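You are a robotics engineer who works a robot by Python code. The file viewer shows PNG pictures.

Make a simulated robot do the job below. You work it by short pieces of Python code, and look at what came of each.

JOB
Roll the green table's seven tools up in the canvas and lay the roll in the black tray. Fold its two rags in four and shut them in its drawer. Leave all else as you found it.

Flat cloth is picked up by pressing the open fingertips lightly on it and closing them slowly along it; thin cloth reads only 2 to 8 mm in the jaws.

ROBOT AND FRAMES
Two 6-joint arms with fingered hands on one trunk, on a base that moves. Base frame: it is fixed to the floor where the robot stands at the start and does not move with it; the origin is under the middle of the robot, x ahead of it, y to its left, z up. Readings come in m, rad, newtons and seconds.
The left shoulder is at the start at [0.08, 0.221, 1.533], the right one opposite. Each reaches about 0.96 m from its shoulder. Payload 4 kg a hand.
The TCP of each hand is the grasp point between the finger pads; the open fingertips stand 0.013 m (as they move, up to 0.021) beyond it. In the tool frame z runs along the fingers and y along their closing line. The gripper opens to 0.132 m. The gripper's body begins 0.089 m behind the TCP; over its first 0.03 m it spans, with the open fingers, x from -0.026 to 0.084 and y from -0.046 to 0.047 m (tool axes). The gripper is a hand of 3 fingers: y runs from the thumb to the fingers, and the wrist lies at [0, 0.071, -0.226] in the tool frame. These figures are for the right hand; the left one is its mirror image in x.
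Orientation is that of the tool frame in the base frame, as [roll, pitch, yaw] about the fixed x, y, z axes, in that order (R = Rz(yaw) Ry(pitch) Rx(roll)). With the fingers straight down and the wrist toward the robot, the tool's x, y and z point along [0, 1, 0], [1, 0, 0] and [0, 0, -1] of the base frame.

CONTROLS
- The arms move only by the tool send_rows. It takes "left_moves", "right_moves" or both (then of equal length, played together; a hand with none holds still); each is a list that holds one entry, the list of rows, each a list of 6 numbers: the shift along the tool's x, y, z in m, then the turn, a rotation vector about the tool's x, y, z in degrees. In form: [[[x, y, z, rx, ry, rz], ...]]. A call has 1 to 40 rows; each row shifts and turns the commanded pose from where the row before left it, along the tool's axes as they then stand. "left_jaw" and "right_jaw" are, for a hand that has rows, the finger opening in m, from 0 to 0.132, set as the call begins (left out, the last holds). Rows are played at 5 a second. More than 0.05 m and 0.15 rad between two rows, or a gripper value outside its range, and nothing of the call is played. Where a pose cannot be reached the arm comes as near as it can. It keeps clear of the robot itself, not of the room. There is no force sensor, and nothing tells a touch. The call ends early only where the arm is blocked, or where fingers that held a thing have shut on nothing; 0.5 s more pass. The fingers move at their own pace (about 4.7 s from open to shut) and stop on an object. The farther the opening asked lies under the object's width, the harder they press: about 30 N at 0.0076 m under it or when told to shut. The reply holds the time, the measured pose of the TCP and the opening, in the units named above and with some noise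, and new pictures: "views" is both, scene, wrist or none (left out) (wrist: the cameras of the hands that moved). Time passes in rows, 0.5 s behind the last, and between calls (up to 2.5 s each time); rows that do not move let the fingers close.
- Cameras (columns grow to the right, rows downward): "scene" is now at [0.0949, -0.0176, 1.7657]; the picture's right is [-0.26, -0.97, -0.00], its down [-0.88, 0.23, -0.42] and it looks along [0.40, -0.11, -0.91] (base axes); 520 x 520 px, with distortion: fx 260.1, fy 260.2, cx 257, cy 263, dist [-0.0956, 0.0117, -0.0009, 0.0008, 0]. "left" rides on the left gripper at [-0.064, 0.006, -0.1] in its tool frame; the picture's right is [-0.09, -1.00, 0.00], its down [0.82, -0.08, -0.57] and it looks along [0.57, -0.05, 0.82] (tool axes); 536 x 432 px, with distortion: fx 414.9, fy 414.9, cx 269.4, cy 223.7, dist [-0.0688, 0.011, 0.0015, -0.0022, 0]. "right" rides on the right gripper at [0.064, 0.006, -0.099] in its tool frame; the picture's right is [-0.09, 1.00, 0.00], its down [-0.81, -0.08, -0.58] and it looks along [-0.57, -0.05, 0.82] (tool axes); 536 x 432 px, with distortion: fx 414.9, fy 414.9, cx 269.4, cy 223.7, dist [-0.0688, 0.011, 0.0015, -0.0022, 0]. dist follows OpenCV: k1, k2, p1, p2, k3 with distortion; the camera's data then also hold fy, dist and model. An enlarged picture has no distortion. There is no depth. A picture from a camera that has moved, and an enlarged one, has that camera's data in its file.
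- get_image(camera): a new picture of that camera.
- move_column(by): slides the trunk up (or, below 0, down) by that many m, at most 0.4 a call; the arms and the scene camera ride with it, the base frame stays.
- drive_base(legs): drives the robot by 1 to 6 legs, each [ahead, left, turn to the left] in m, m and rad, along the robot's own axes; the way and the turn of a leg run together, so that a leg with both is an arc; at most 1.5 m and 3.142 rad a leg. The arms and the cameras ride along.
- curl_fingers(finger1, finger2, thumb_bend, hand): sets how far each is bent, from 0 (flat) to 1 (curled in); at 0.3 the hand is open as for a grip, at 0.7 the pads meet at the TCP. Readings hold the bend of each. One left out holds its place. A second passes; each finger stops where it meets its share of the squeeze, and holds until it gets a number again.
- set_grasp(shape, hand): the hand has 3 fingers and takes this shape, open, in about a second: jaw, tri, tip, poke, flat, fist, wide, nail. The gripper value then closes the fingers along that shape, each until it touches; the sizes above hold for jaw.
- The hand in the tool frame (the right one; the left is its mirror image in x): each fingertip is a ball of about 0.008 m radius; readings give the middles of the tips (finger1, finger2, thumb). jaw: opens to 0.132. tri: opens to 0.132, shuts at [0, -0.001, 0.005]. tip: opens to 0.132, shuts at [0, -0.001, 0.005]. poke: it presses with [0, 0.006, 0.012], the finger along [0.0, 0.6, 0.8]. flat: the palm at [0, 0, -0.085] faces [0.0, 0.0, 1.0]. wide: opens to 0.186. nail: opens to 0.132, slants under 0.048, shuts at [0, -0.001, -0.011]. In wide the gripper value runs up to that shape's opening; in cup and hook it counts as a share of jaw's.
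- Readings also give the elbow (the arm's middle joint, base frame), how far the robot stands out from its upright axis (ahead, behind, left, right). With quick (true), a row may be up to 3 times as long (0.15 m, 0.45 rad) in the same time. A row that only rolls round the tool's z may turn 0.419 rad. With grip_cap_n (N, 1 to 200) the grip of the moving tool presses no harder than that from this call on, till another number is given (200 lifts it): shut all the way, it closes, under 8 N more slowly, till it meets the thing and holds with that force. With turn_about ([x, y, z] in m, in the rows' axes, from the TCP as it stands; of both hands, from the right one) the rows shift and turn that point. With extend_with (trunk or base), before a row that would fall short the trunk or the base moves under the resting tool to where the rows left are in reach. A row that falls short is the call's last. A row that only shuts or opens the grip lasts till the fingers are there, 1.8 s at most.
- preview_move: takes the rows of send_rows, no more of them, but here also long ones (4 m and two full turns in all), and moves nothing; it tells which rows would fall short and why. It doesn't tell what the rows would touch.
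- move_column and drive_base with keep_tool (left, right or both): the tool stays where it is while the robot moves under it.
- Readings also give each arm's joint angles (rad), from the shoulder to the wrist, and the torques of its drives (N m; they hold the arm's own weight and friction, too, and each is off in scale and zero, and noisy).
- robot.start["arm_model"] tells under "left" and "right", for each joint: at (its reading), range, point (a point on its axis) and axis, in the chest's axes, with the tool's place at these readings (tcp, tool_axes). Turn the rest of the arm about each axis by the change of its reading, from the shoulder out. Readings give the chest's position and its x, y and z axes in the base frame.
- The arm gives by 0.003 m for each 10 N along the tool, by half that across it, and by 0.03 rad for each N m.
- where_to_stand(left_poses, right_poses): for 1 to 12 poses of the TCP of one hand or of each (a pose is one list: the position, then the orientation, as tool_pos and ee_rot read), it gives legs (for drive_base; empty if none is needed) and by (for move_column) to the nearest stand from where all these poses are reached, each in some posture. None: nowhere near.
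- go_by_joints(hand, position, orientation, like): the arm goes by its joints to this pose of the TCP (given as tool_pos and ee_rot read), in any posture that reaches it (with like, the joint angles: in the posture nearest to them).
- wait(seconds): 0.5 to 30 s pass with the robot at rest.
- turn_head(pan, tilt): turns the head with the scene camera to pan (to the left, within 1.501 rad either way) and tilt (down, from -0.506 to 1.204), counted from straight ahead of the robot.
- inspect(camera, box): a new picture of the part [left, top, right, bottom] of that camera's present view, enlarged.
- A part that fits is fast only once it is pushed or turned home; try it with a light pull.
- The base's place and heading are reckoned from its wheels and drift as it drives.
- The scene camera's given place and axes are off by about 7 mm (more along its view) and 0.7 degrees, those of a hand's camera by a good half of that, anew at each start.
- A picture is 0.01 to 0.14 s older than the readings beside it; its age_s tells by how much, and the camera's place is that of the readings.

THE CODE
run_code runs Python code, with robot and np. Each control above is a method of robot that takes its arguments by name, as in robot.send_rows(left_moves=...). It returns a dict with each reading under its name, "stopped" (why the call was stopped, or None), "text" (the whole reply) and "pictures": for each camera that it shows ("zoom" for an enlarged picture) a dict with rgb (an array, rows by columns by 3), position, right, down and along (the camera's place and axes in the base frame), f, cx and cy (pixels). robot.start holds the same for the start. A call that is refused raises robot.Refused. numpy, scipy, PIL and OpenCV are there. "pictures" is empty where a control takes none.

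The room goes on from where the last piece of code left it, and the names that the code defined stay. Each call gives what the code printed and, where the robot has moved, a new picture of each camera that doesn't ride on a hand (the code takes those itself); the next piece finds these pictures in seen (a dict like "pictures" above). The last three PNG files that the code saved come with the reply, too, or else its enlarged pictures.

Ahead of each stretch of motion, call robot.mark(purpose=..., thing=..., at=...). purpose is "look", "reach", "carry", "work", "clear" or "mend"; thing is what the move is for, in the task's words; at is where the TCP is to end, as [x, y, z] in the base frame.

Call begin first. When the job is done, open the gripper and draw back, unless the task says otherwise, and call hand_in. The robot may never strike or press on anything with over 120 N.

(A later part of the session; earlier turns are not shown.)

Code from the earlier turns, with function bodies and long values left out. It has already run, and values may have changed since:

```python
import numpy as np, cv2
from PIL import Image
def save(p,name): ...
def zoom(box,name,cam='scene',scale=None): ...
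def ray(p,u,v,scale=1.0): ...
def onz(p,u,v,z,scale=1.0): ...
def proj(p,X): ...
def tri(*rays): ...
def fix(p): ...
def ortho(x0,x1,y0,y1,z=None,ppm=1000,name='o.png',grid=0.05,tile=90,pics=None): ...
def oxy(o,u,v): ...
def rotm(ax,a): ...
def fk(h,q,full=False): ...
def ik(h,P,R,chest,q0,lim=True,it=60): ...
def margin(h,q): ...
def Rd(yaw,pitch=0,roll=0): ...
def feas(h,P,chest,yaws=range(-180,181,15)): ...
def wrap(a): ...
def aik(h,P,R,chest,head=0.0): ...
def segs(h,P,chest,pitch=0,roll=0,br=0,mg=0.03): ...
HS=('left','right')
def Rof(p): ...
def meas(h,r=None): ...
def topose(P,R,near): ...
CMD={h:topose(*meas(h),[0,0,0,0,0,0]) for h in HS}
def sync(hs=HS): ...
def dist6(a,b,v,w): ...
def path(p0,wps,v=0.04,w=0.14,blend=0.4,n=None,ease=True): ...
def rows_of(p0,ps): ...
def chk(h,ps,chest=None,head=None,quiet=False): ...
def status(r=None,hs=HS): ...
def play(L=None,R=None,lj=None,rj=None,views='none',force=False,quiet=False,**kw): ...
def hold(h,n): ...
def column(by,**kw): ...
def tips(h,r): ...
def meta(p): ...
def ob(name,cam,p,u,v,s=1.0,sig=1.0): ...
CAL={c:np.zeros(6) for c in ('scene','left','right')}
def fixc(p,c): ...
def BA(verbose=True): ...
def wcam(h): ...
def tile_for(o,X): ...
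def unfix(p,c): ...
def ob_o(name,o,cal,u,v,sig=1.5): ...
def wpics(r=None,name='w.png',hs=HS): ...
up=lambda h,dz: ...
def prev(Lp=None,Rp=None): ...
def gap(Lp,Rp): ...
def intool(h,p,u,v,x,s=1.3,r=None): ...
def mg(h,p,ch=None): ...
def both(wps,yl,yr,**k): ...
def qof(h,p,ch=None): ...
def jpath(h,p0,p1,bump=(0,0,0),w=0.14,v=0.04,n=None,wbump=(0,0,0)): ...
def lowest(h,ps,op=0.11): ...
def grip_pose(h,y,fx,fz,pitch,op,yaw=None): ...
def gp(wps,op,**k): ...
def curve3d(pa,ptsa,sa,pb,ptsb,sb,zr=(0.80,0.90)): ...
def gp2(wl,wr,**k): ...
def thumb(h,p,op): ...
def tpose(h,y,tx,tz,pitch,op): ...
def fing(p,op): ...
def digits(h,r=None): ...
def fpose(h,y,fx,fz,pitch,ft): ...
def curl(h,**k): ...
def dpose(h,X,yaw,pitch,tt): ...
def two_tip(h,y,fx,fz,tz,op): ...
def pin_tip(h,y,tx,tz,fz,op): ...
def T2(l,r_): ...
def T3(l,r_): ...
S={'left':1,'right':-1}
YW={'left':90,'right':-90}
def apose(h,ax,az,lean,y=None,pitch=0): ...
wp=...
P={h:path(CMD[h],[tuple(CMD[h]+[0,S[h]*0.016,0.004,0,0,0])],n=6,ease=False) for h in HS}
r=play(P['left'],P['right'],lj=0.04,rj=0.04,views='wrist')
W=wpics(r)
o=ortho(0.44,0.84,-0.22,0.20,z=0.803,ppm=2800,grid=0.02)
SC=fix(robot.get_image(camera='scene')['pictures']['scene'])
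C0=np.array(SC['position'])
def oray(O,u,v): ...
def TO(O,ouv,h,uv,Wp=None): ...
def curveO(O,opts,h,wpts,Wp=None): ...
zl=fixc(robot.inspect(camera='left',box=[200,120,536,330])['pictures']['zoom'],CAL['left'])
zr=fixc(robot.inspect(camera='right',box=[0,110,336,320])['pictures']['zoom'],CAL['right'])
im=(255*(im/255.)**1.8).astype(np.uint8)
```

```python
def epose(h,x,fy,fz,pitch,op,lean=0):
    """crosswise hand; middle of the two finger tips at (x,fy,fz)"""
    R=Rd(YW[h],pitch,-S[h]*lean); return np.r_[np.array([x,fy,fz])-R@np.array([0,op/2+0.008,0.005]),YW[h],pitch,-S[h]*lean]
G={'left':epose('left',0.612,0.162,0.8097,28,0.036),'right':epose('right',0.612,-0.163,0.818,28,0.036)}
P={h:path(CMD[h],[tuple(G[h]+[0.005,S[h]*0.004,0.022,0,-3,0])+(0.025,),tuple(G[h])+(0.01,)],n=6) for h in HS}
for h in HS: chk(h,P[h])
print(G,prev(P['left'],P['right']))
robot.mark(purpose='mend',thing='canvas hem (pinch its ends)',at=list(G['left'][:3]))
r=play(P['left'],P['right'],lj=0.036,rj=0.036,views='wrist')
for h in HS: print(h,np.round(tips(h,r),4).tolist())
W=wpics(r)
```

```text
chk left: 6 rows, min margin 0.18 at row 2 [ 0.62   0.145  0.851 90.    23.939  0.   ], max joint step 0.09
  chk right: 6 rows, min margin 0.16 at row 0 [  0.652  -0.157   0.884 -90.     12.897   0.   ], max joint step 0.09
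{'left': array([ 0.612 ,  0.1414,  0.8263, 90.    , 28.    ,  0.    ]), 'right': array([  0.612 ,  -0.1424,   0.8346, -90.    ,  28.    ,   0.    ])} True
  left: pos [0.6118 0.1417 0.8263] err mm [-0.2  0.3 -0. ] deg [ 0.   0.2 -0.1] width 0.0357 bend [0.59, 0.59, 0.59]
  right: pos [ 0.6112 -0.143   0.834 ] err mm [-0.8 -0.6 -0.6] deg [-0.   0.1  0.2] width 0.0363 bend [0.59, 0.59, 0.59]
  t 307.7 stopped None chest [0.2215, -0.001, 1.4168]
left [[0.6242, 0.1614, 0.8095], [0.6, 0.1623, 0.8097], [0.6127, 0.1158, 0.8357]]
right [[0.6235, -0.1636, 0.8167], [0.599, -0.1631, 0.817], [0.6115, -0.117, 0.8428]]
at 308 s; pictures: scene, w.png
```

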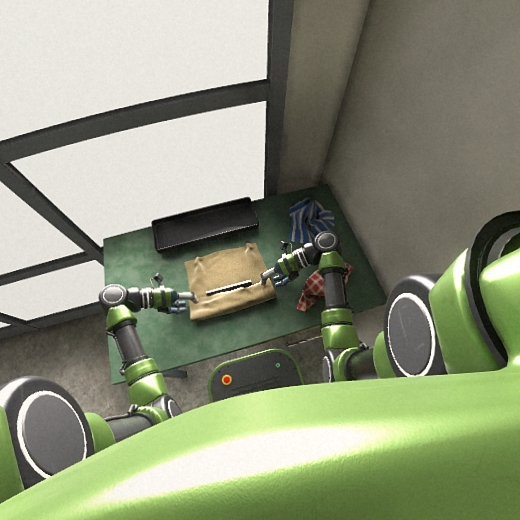

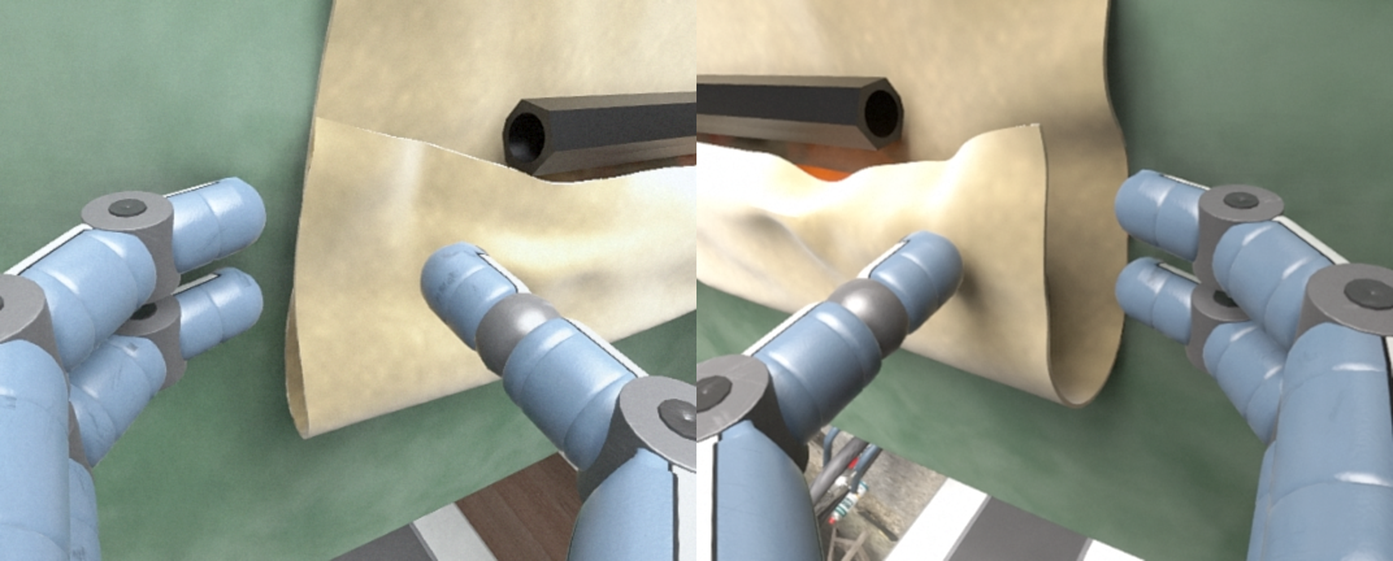

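```python
h='right'
Pr=path(CMD[h],[tuple(epose(h,0.612,-0.134,0.820,28,0.036))+(0.01,)])
r=play(None,Pr,quiet=True)
n=8; Pr=[epose(h,0.612,-0.134,0.820+0.013*min(1,(k+1)/6),28,max(0,0.036-0.005*(k+1))) for k in range(n)]
r=play(None,Pr,rj=0.0,views='wrist',grip_cap_n=10)
print(np.round(tips(h,r),4).tolist())
W=wpics(r)
```

```text
right: pos [ 0.6117 -0.1296  0.8407] err mm [-0.3 -0.3 -0.5] deg [-0.   0.1  0.2] width 0.0 bend [0.71, 0.71, 0.7]
  t 311.5 stopped None chest [0.2214, -0.0009, 1.4168]
[[0.6241, -0.1305, 0.8335], [0.5994, -0.1309, 0.8338], [0.6114, -0.1202, 0.8399]]
at 312 s; pictures: scene, w.png
```

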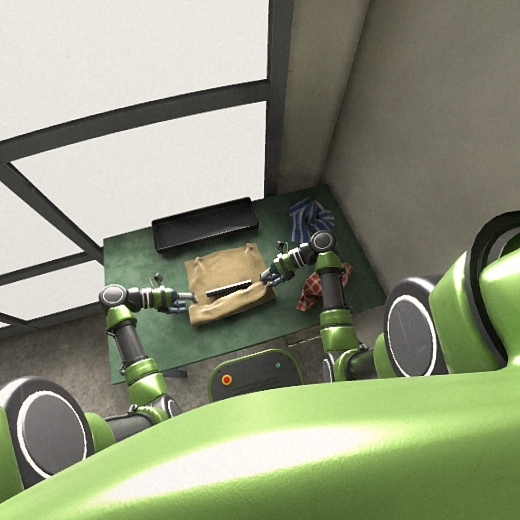

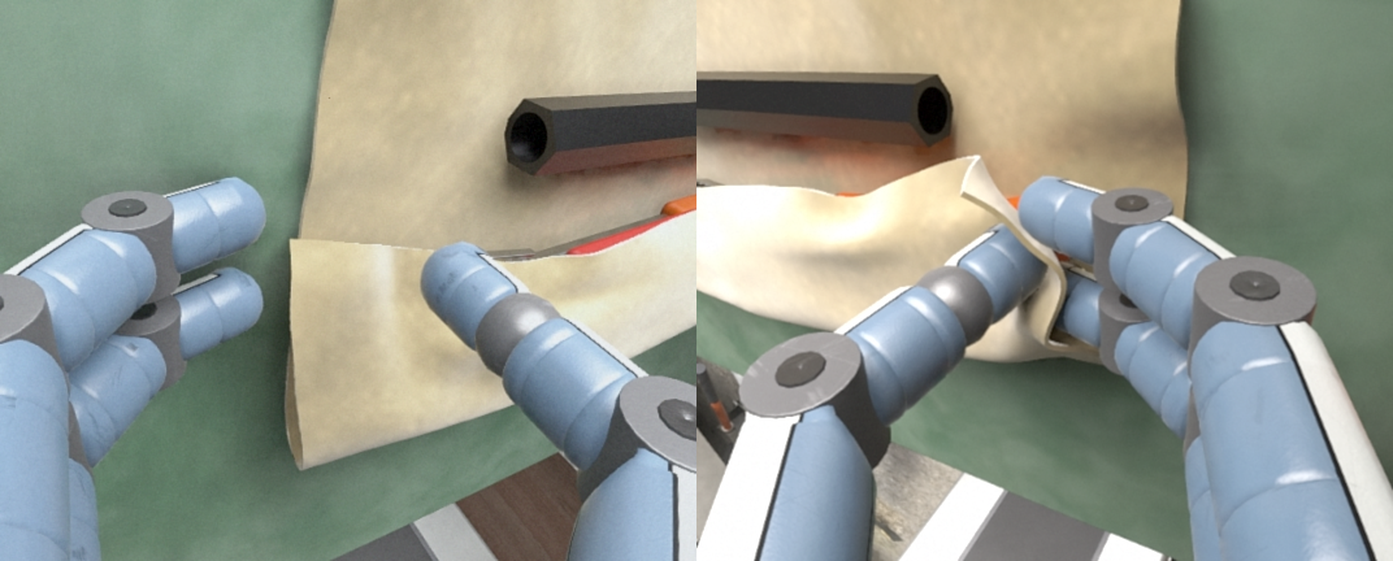

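```python
o=ortho(0.44,0.72,-0.22,0.20,z=0.803,ppm=3200,grid=0.02)
```

```text
at 315 s; pictures: o.png
```

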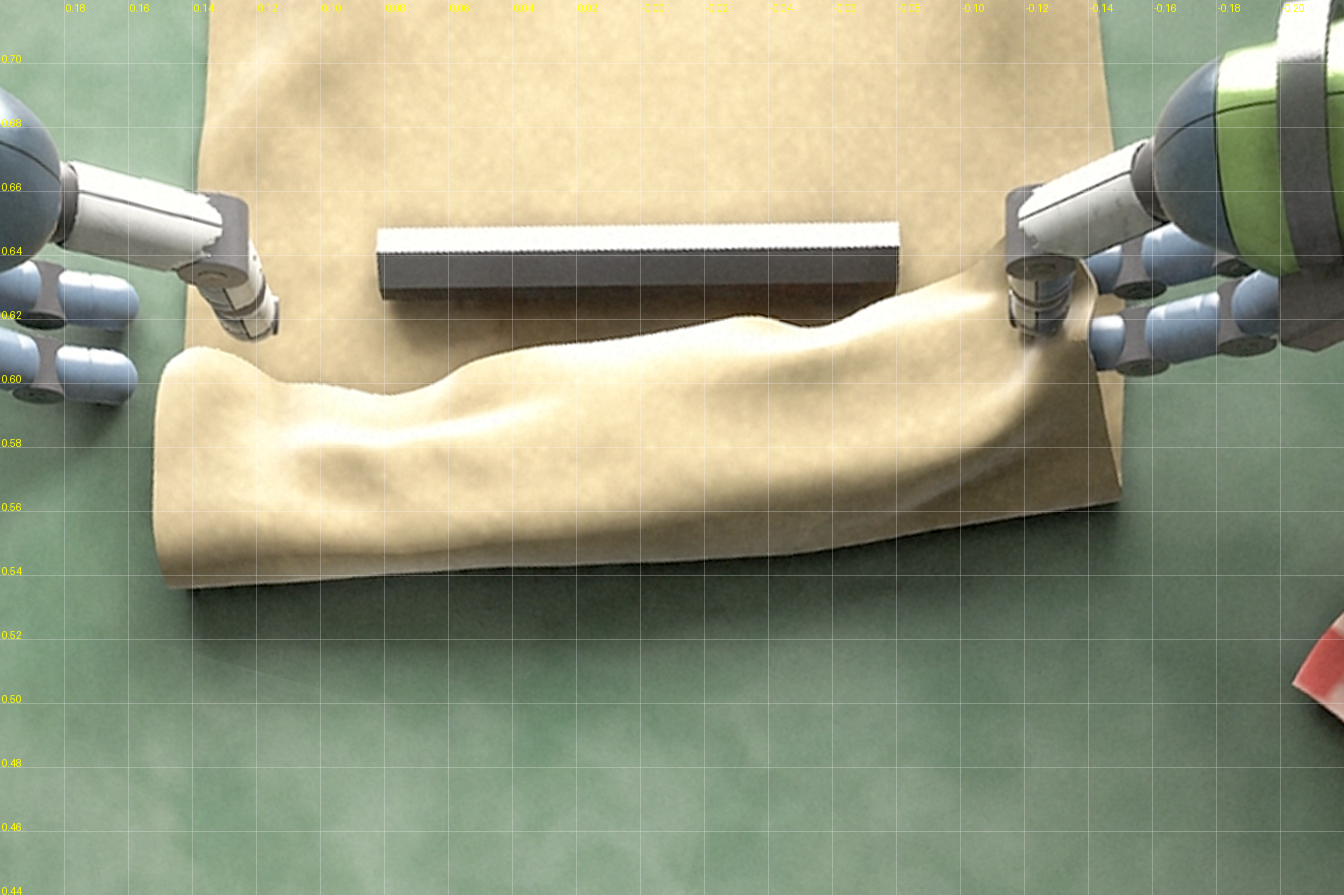

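```python
h='right'
Pr=path(CMD[h],[(0.585,-0.135,0.868,-90,20,10,0.015),(0.54,-0.140,0.872,-90,15,20,0.018),(0.508,-0.142,0.858,-90,15,25,0.018)])
print(prev(None,Pr)); chk(h,Pr)
robot.mark(purpose='mend',thing='canvas hem (open it)',at=list(Pr[-1][:3]))
r=play(None,Pr,rj=0.0,views='wrist',grip_cap_n=14)
W=wpics(r)
o=ortho(0.44,0.72,-0.22,0.20,z=0.803,ppm=3200,grid=0.02)
```

```text
right hand would fall short: row 5, 6, 7, 8 (row 5: the arm would meet the robot's body; short by 0.007 m and 0.035 rad; the last pose is in reach with the trunk moved by -0.65 m; with extend_with the robot looks for a place from which the rows are in reach)
right fingertips at the last pose, as now bent (base frame): [[0.521, -0.146, 0.855], [0.499, -0.144, 0.845], [0.51, -0.135, 0.854]]
False
  chk right: 8 rows, min margin 0.23 at row 0 [  0.607  -0.13    0.846 -90.     26.457   1.929], max joint step 0.12
  right: pos [ 0.5562 -0.1385  0.8695] err mm [48.2  3.5 11.5] deg [1.9 8.2 2.4] width 0.0 bend [0.71, 0.71, 0.7]
  t 318.6 stopped None chest [0.2212, -0.0008, 1.4167]
at 319 s; pictures: scene, w.png, o.png
```

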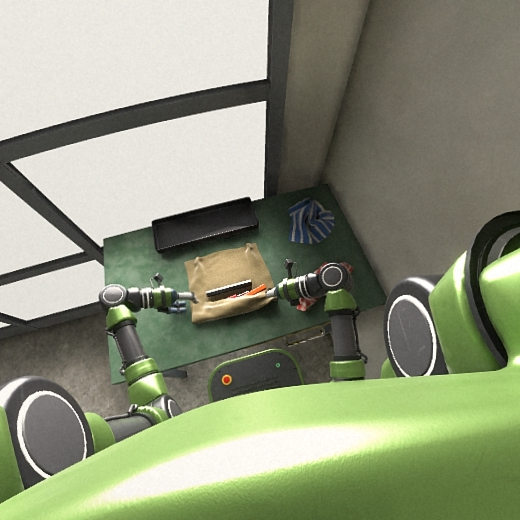

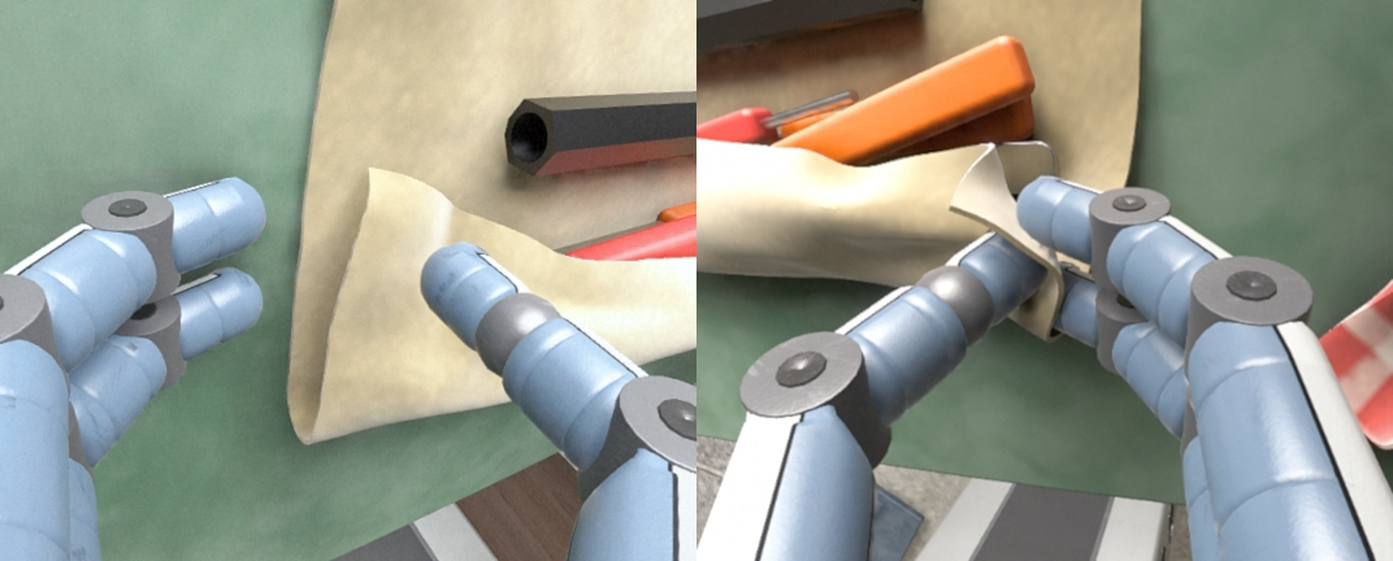

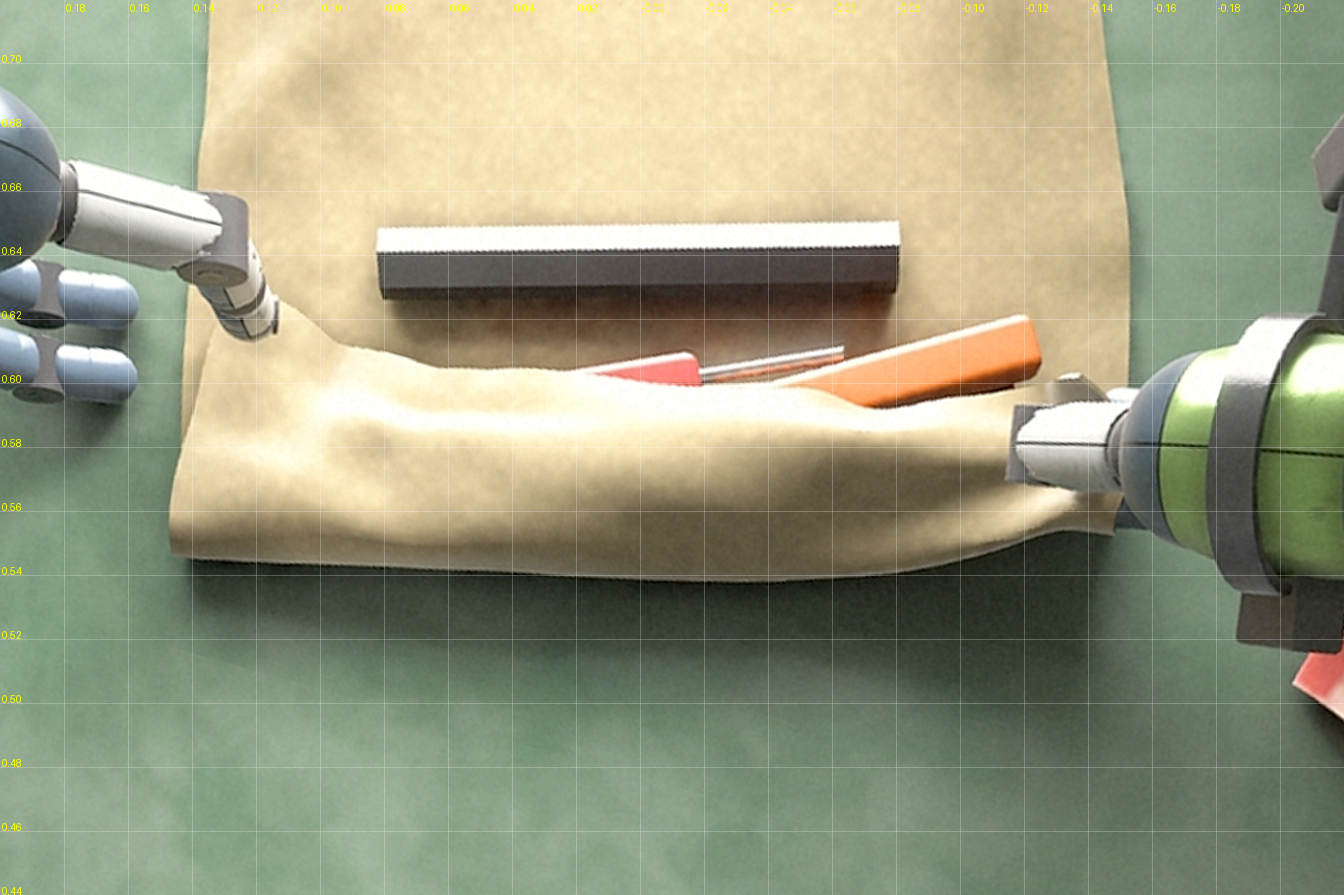

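```python
sync(['right']); print(CMD)
print(curveO(o,[(212,335),(200,390),(186,440),(173,490)],'left',[(370,168),(360,240),(340,300),(325,370),(315,425),(305,442)]))
for bx in (0.22,0.16,0.12):
    ch=np.array([bx+0.002,-0.001,1.4168])
    print(bx,[(mg('left',np.array(a,float),ch),mg('right',np.array(b,float),ch)) for a,b in [((0.925,0.165,0.89,90,10,-25),(0.925,-0.10,0.89,-90,10,25)),((0.89,0.165,0.84,90,10,-25),(0.89,-0.10,0.84,-90,10,25)),((0.925,0.165,0.85,90,10,-15),(0.925,-0.10,0.85,-90,10,15)),((0.5,0.13,0.85,90,20,-15),(0.5,-0.14,0.85,-90,20,15)),((0.78,0.09,0.815,90,0,0),(0.78,-0.1,0.815,-90,0,0))]])
for pit,ln in ((15,10),(5,10),(0,0),(10,0)):
    print(pit,ln,prev(None,path(CMD['right'],[(0.505,-0.142,0.858,-90,pit,ln)],v=0.015)))
```

```text
{'left': array([ 0.612 ,  0.1414,  0.8263, 90.    , 28.    ,  0.    ]), 'right': array([  0.5562,  -0.1385,   0.8695, -89.9168,  16.8911,  16.4264])}
[[0.6115 0.1318 0.814  0.7099]
 [0.5945 0.1355 0.814  0.502 ]
 [0.5781 0.1393 0.817  0.8127]
 [0.5619 0.1427 0.82   0.1067]]
0.22 [(0.65, 0.74), (0.7, 0.8), (0.62, 0.71), (0.37, 0.31), (0.49, 0.48)]
0.16 [(0.74, 0.82), (0.78, 0.87), (None, None), (0.42, 0.38), (0.56, 0.55)]
0.12 [(0.39, 0.42), (0.49, 0.51), (None, None), (0.43, 0.4), (0.64, 0.63)]
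right hand would fall short: row 1, 2, 3, 4, 5 (row 1: the arm would meet the robot's body; short by 0.007 m and 0.017 rad; the last pose is in reach with the trunk moved by 0.15 m; with extend_with the robot looks for a place from which the rows are in reach)
right fingertips at the last pose, as now bent (base frame): [[0.518, -0.145, 0.853], [0.494, -0.144, 0.849], [0.506, -0.135, 0.855]]
15 10 False
5 10 True
0 0 True
10 0 True
at 319 s; pictures: scene
```

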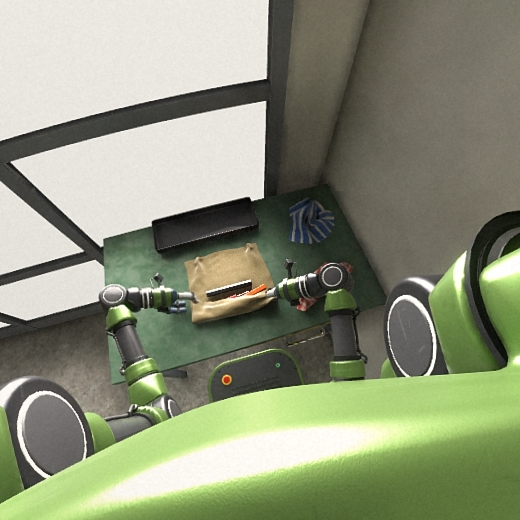

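```python
h='left'
Pl=path(CMD[h],[tuple(epose(h,0.594,0.156,0.8112,26,0.036))+(0.012,),tuple(epose(h,0.594,0.138,0.8122,26,0.036))+(0.008,),tuple(epose(h,0.594,0.122,0.815,26,0.036))+(0.008,)])
ok=prev(Pl,None); print(ok); assert ok
robot.mark(purpose='mend',thing='canvas hem (pinch its left end)',at=list(Pl[-1][:3]))
r=play(Pl,None,quiet=True)
n=8; Pl=[epose(h,0.594,0.122,0.815+0.013*min(1,(k+1)/6),26,max(0,0.036-0.005*(k+1))) for k in range(n)]
r=play(Pl,None,lj=0.0,views='wrist',grip_cap_n=10)
print(np.round(tips(h,r),4).tolist())
W=wpics(r)
```

```text
True
  left: pos [0.5934 0.1177 0.8356] err mm [-0.6  0.7 -0.4] deg [-0.1 -0.3 -0.1] width 0.0 bend [0.71, 0.71, 0.7]
  t 322.7 stopped None chest [0.2207, -0.0008, 1.4168]
[[0.6059, 0.119, 0.8283], [0.5812, 0.1199, 0.8281], [0.5923, 0.1083, 0.8348]]
at 323 s; pictures: scene, w.png
```

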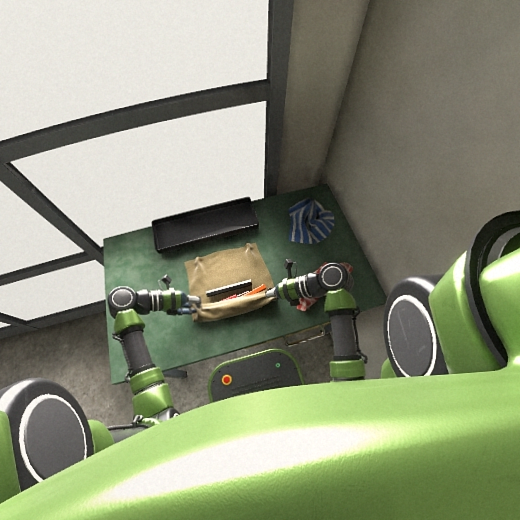

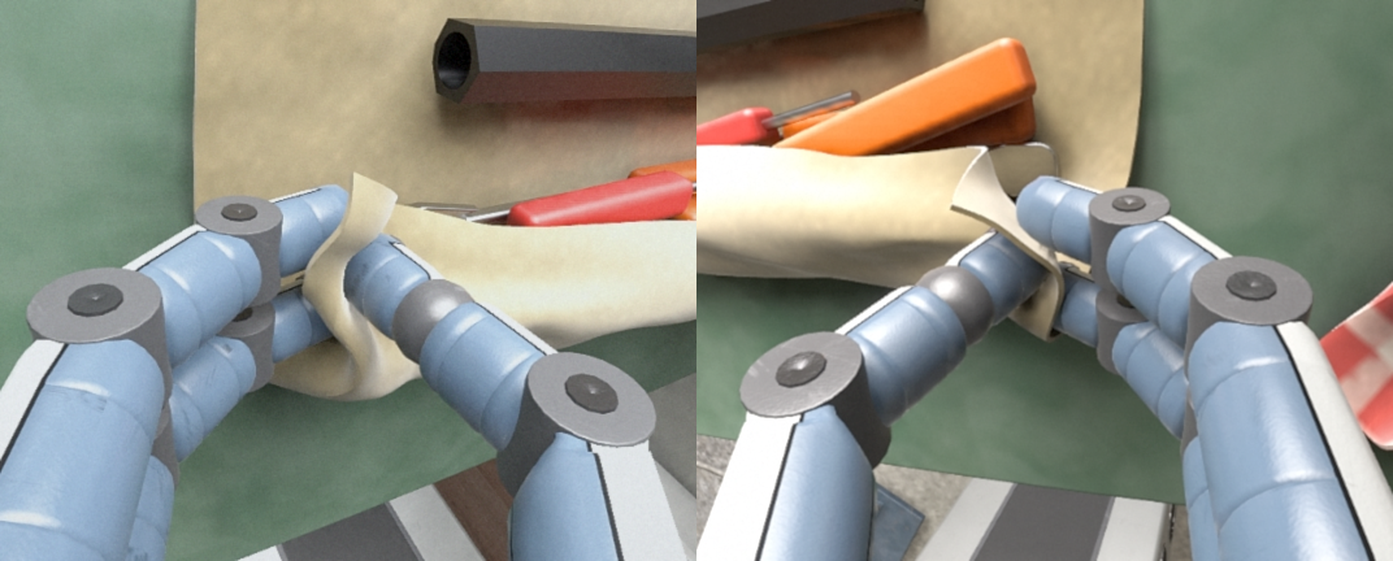

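```python
P={'left':path(CMD['left'],[(0.565,0.122,0.862,90,14,-5,0.015),(0.530,0.124,0.862,90,8,-8,0.015),(0.507,0.124,0.848,90,5,-10,0.015)],n=8),
   'right':path(CMD['right'],[(0.530,-0.136,0.868,-90,7,10,0.015),(0.503,-0.134,0.850,-90,4,10,0.015)],n=8)}
ok=prev(P['left'],P['right']); print(ok); assert ok
robot.mark(purpose='mend',thing='canvas hem (open it)',at=list(P['left'][-1][:3]))
r=play(P['left'],P['right'],lj=0.0,rj=0.0,views='wrist',grip_cap_n=14)
W=wpics(r)
o=ortho(0.47,0.69,-0.18,0.18,z=0.815,ppm=4000,grid=0.02)
```

```text
True
  left: pos [0.5061 0.1241 0.8481] err mm [-0.9  0.1  0.1] deg [-0.1 -0.4  0.1] width 0.0 bend [0.71, 0.71, 0.7]
  right: pos [ 0.5033 -0.1332  0.8507] err mm [0.3 0.8 0.7] deg [ 0.2 -0.4 -0.1] width 0.0 bend [0.71, 0.71, 0.7]
  t 324.9 stopped None chest [0.2198, -0.001, 1.4168]
at 325 s; pictures: scene, w.png, o.png
```

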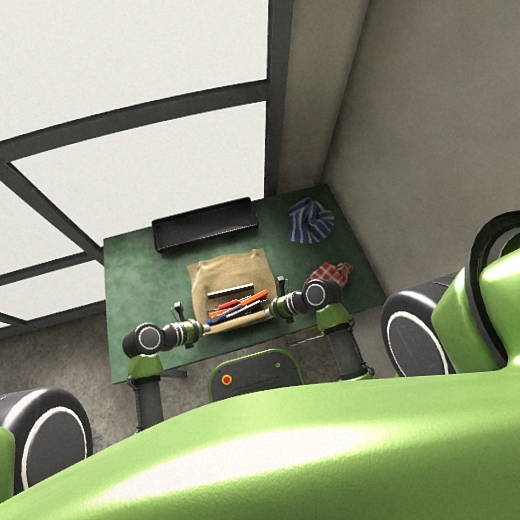

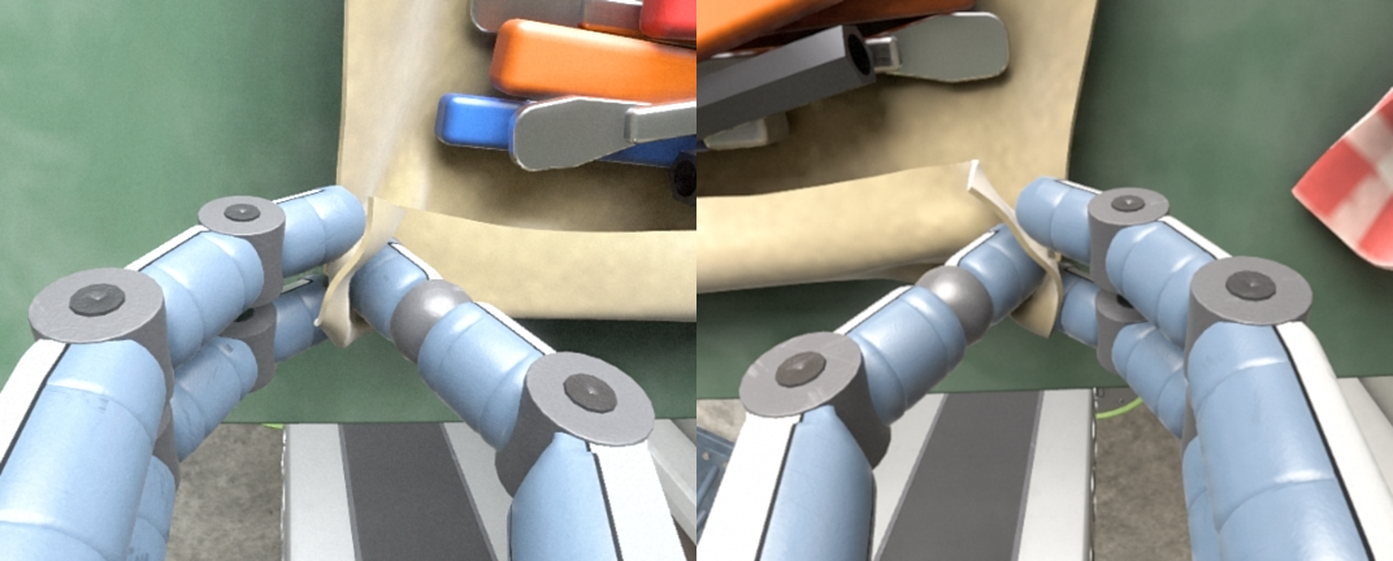

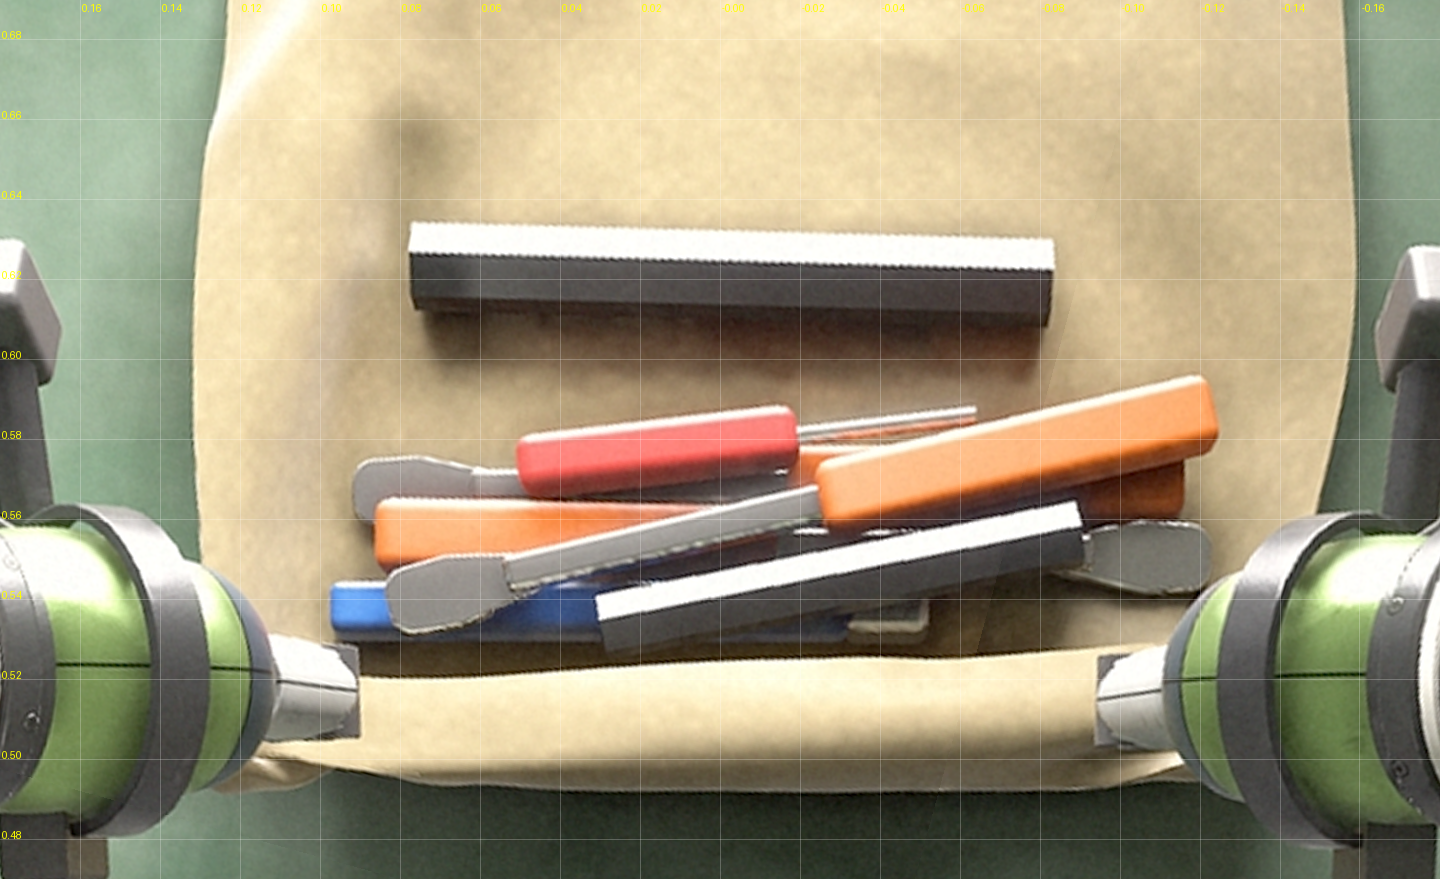

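```python
P={'left':path(CMD['left'],[(0.495,0.124,0.832,90,5,-5,0.012)],n=3),'right':path(CMD['right'],[(0.488,-0.134,0.834,-90,5,5,0.012)],n=3)}
ok=prev(P['left'],P['right']); print(ok); assert ok
r=play(P['left'],P['right'],quiet=True)
c=CMD['left']
Pl=path(c,[tuple(c+[0,0.012,0,0,0,0])],n=4,ease=False)
Pl+=path(Pl[-1],[(0.50,0.150,0.86,90,5,-3,0.015),(0.56,0.09,0.89,90,0,0,0.035),(0.655,0.0,0.875,90,0,0,0.035),(0.660,-0.002,0.85,90,0,0,0.02)])
ok=prev(Pl,None); print(ok); assert ok
robot.mark(purpose='reach',thing='black hex key',at=[0.655,0,0.818])
r=play(Pl,None,lj=0.07,views='wrist')
W=wpics(r)
o=ortho(0.45,0.69,-0.18,0.18,z=0.815,ppm=3600,grid=0.02)
```

```text
True
True
  left: pos [ 0.6597 -0.0014  0.8497] err mm [-0.3  0.6 -0.3] deg [ 0.  -0.2  0. ] width 0.0698 bend [0.49, 0.49, 0.49]
  t 329.6 stopped None chest [0.221, -0.0013, 1.4168]
at 330 s; pictures: scene, w.png, o.png
```

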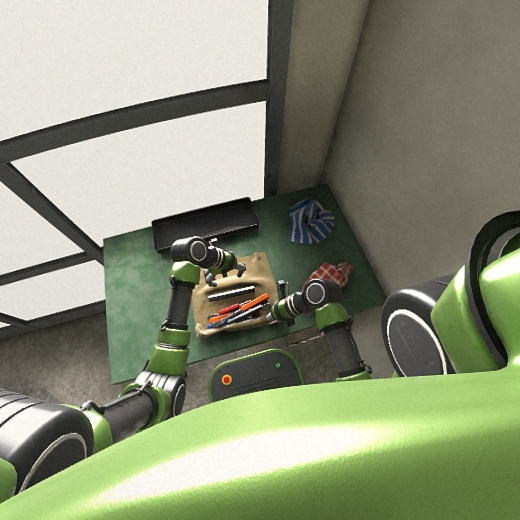

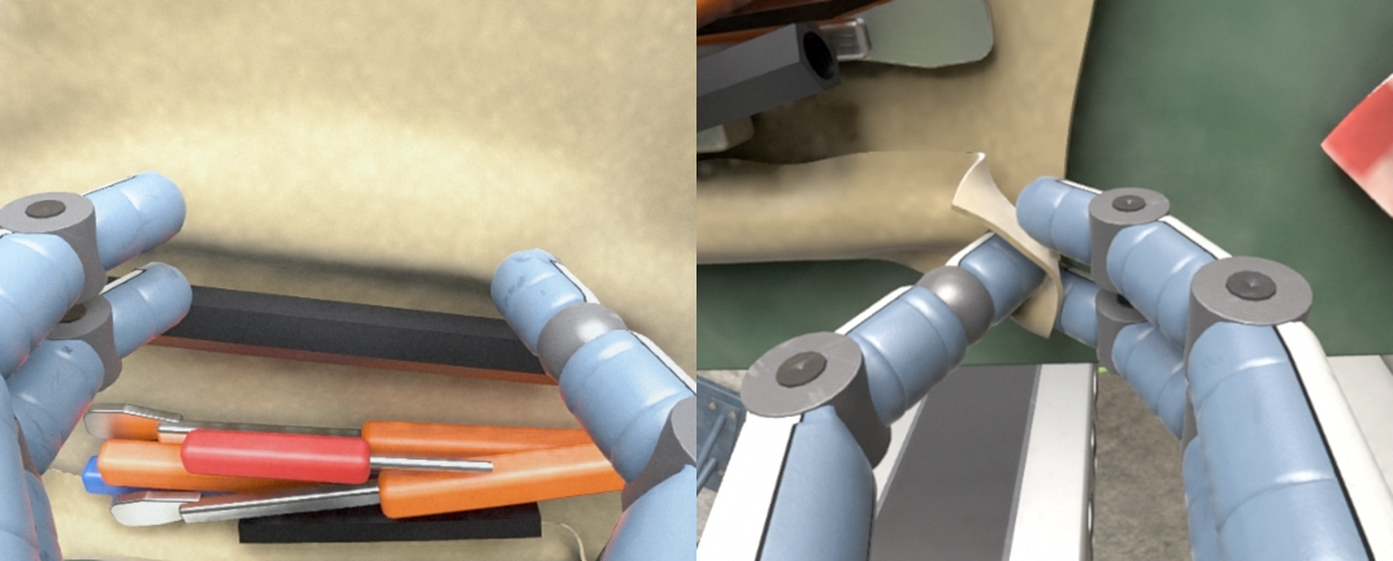

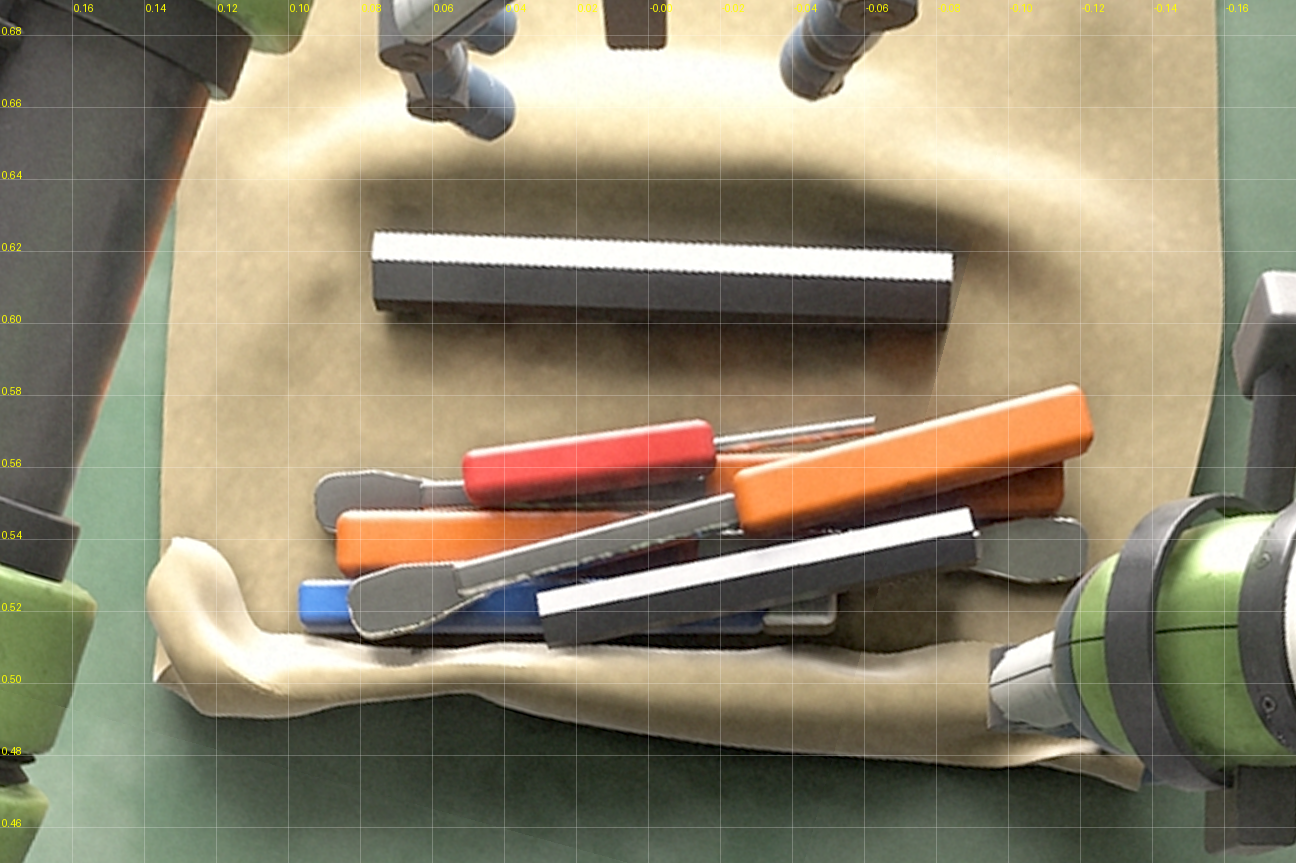

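```python
o=ortho(0.44,0.84,-0.22,0.20,z=0.803,ppm=2800,grid=0.02)
zl=fixc(robot.inspect(camera='left',box=[0,250,536,432])['pictures']['zoom'],CAL['left'])
Image.fromarray(zl['rgb']).resize((1340,1085),Image.LANCZOS).save('c.png')
```

```text
at 330 s; pictures: o.png, c.png
```

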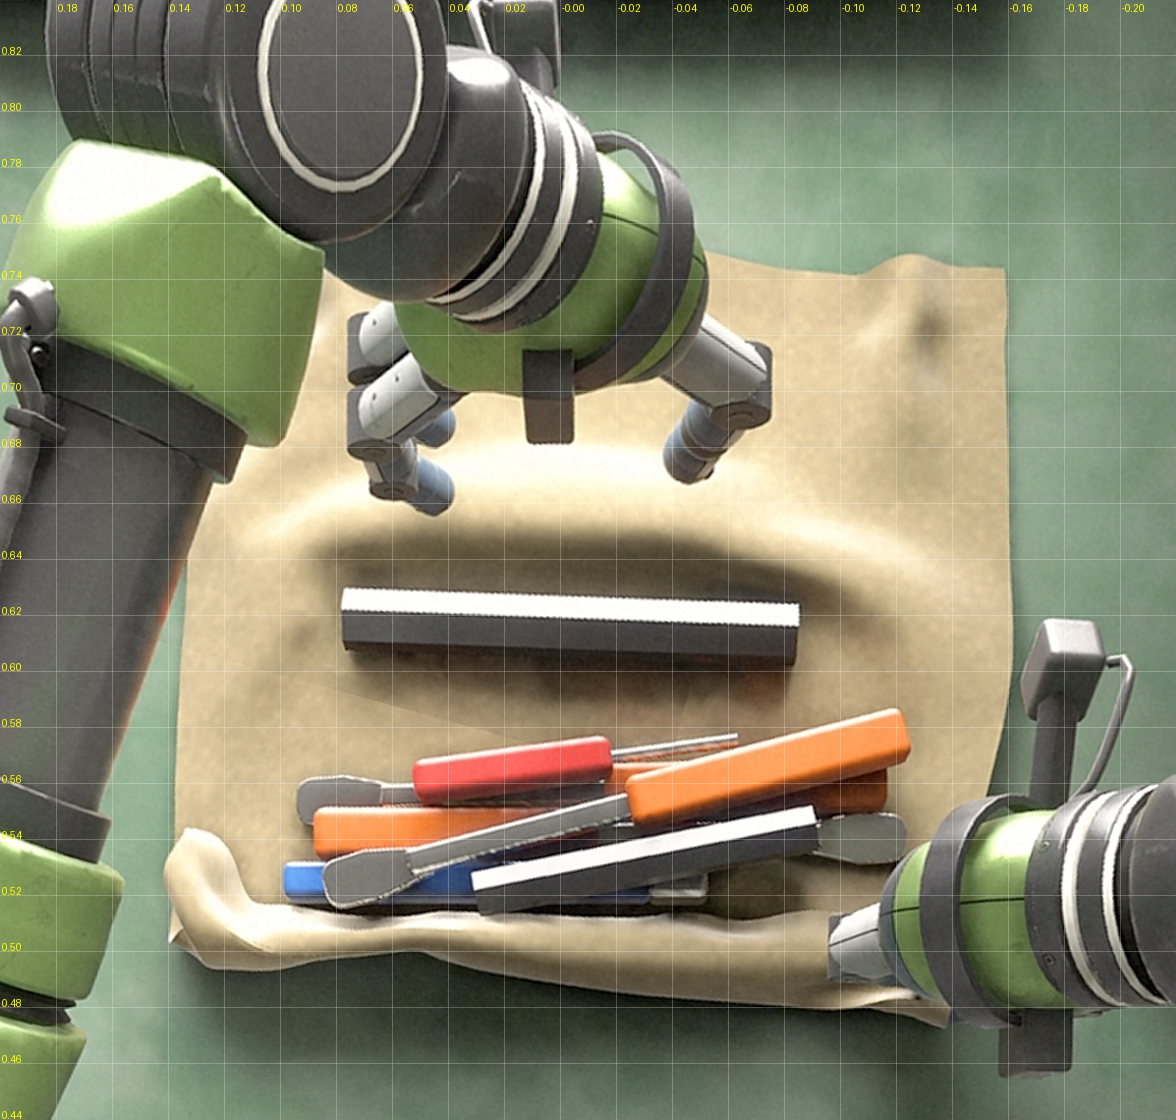

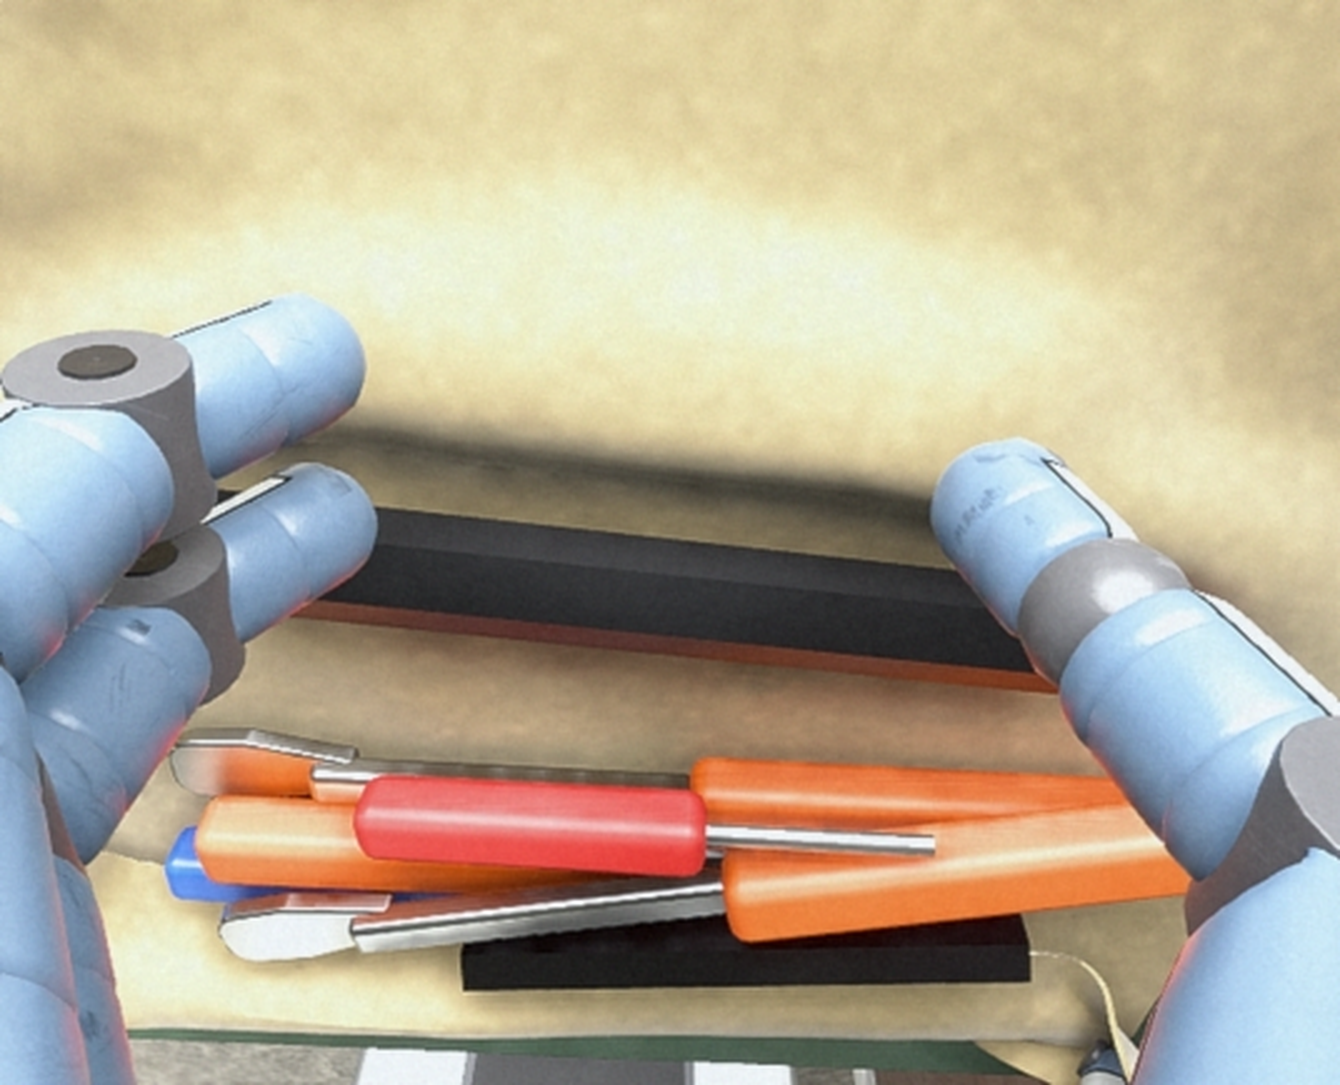

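```python
Pl=path(CMD['left'],[(0.649,-0.002,0.826,82,0,0,0.014),(0.643,-0.002,0.8185,82,0,0,0.008),(0.602,-0.002,0.8185,81,0,0,0.008)],blend=0.3)
ok=prev(Pl,None); print(ok); assert ok
robot.mark(purpose='mend',thing='black hex key (push it to the pile)',at=list(Pl[-1][:3]))
r=play(Pl,None,quiet=True)
Pl=path(CMD['left'],[(0.608,0.0,0.85,84,0,0,0.018),(0.585,0.03,0.885,90,5,0,0.025),(0.53,0.035,0.885,90,8,0,0.025)])
ok=prev(Pl,None); print(ok); assert ok
robot.mark(purpose='reach',thing='chrome hex key',at=[0.49,0.02,0.832])
r=play(Pl,None,lj=0.01,views='wrist')
W=wpics(r)
o=ortho(0.45,0.69,-0.18,0.18,z=0.815,ppm=3600,grid=0.02)
```

```text
True
True
  left: pos [0.5291 0.0356 0.8848] err mm [-0.9  0.6 -0.2] deg [ 0.3 -0.1  0.2] width 0.0102 bend [0.71, 0.71, 0.69]
  t 334.0 stopped None chest [0.2203, -0.001, 1.4168]
at 334 s; pictures: scene, w.png, o.png
```

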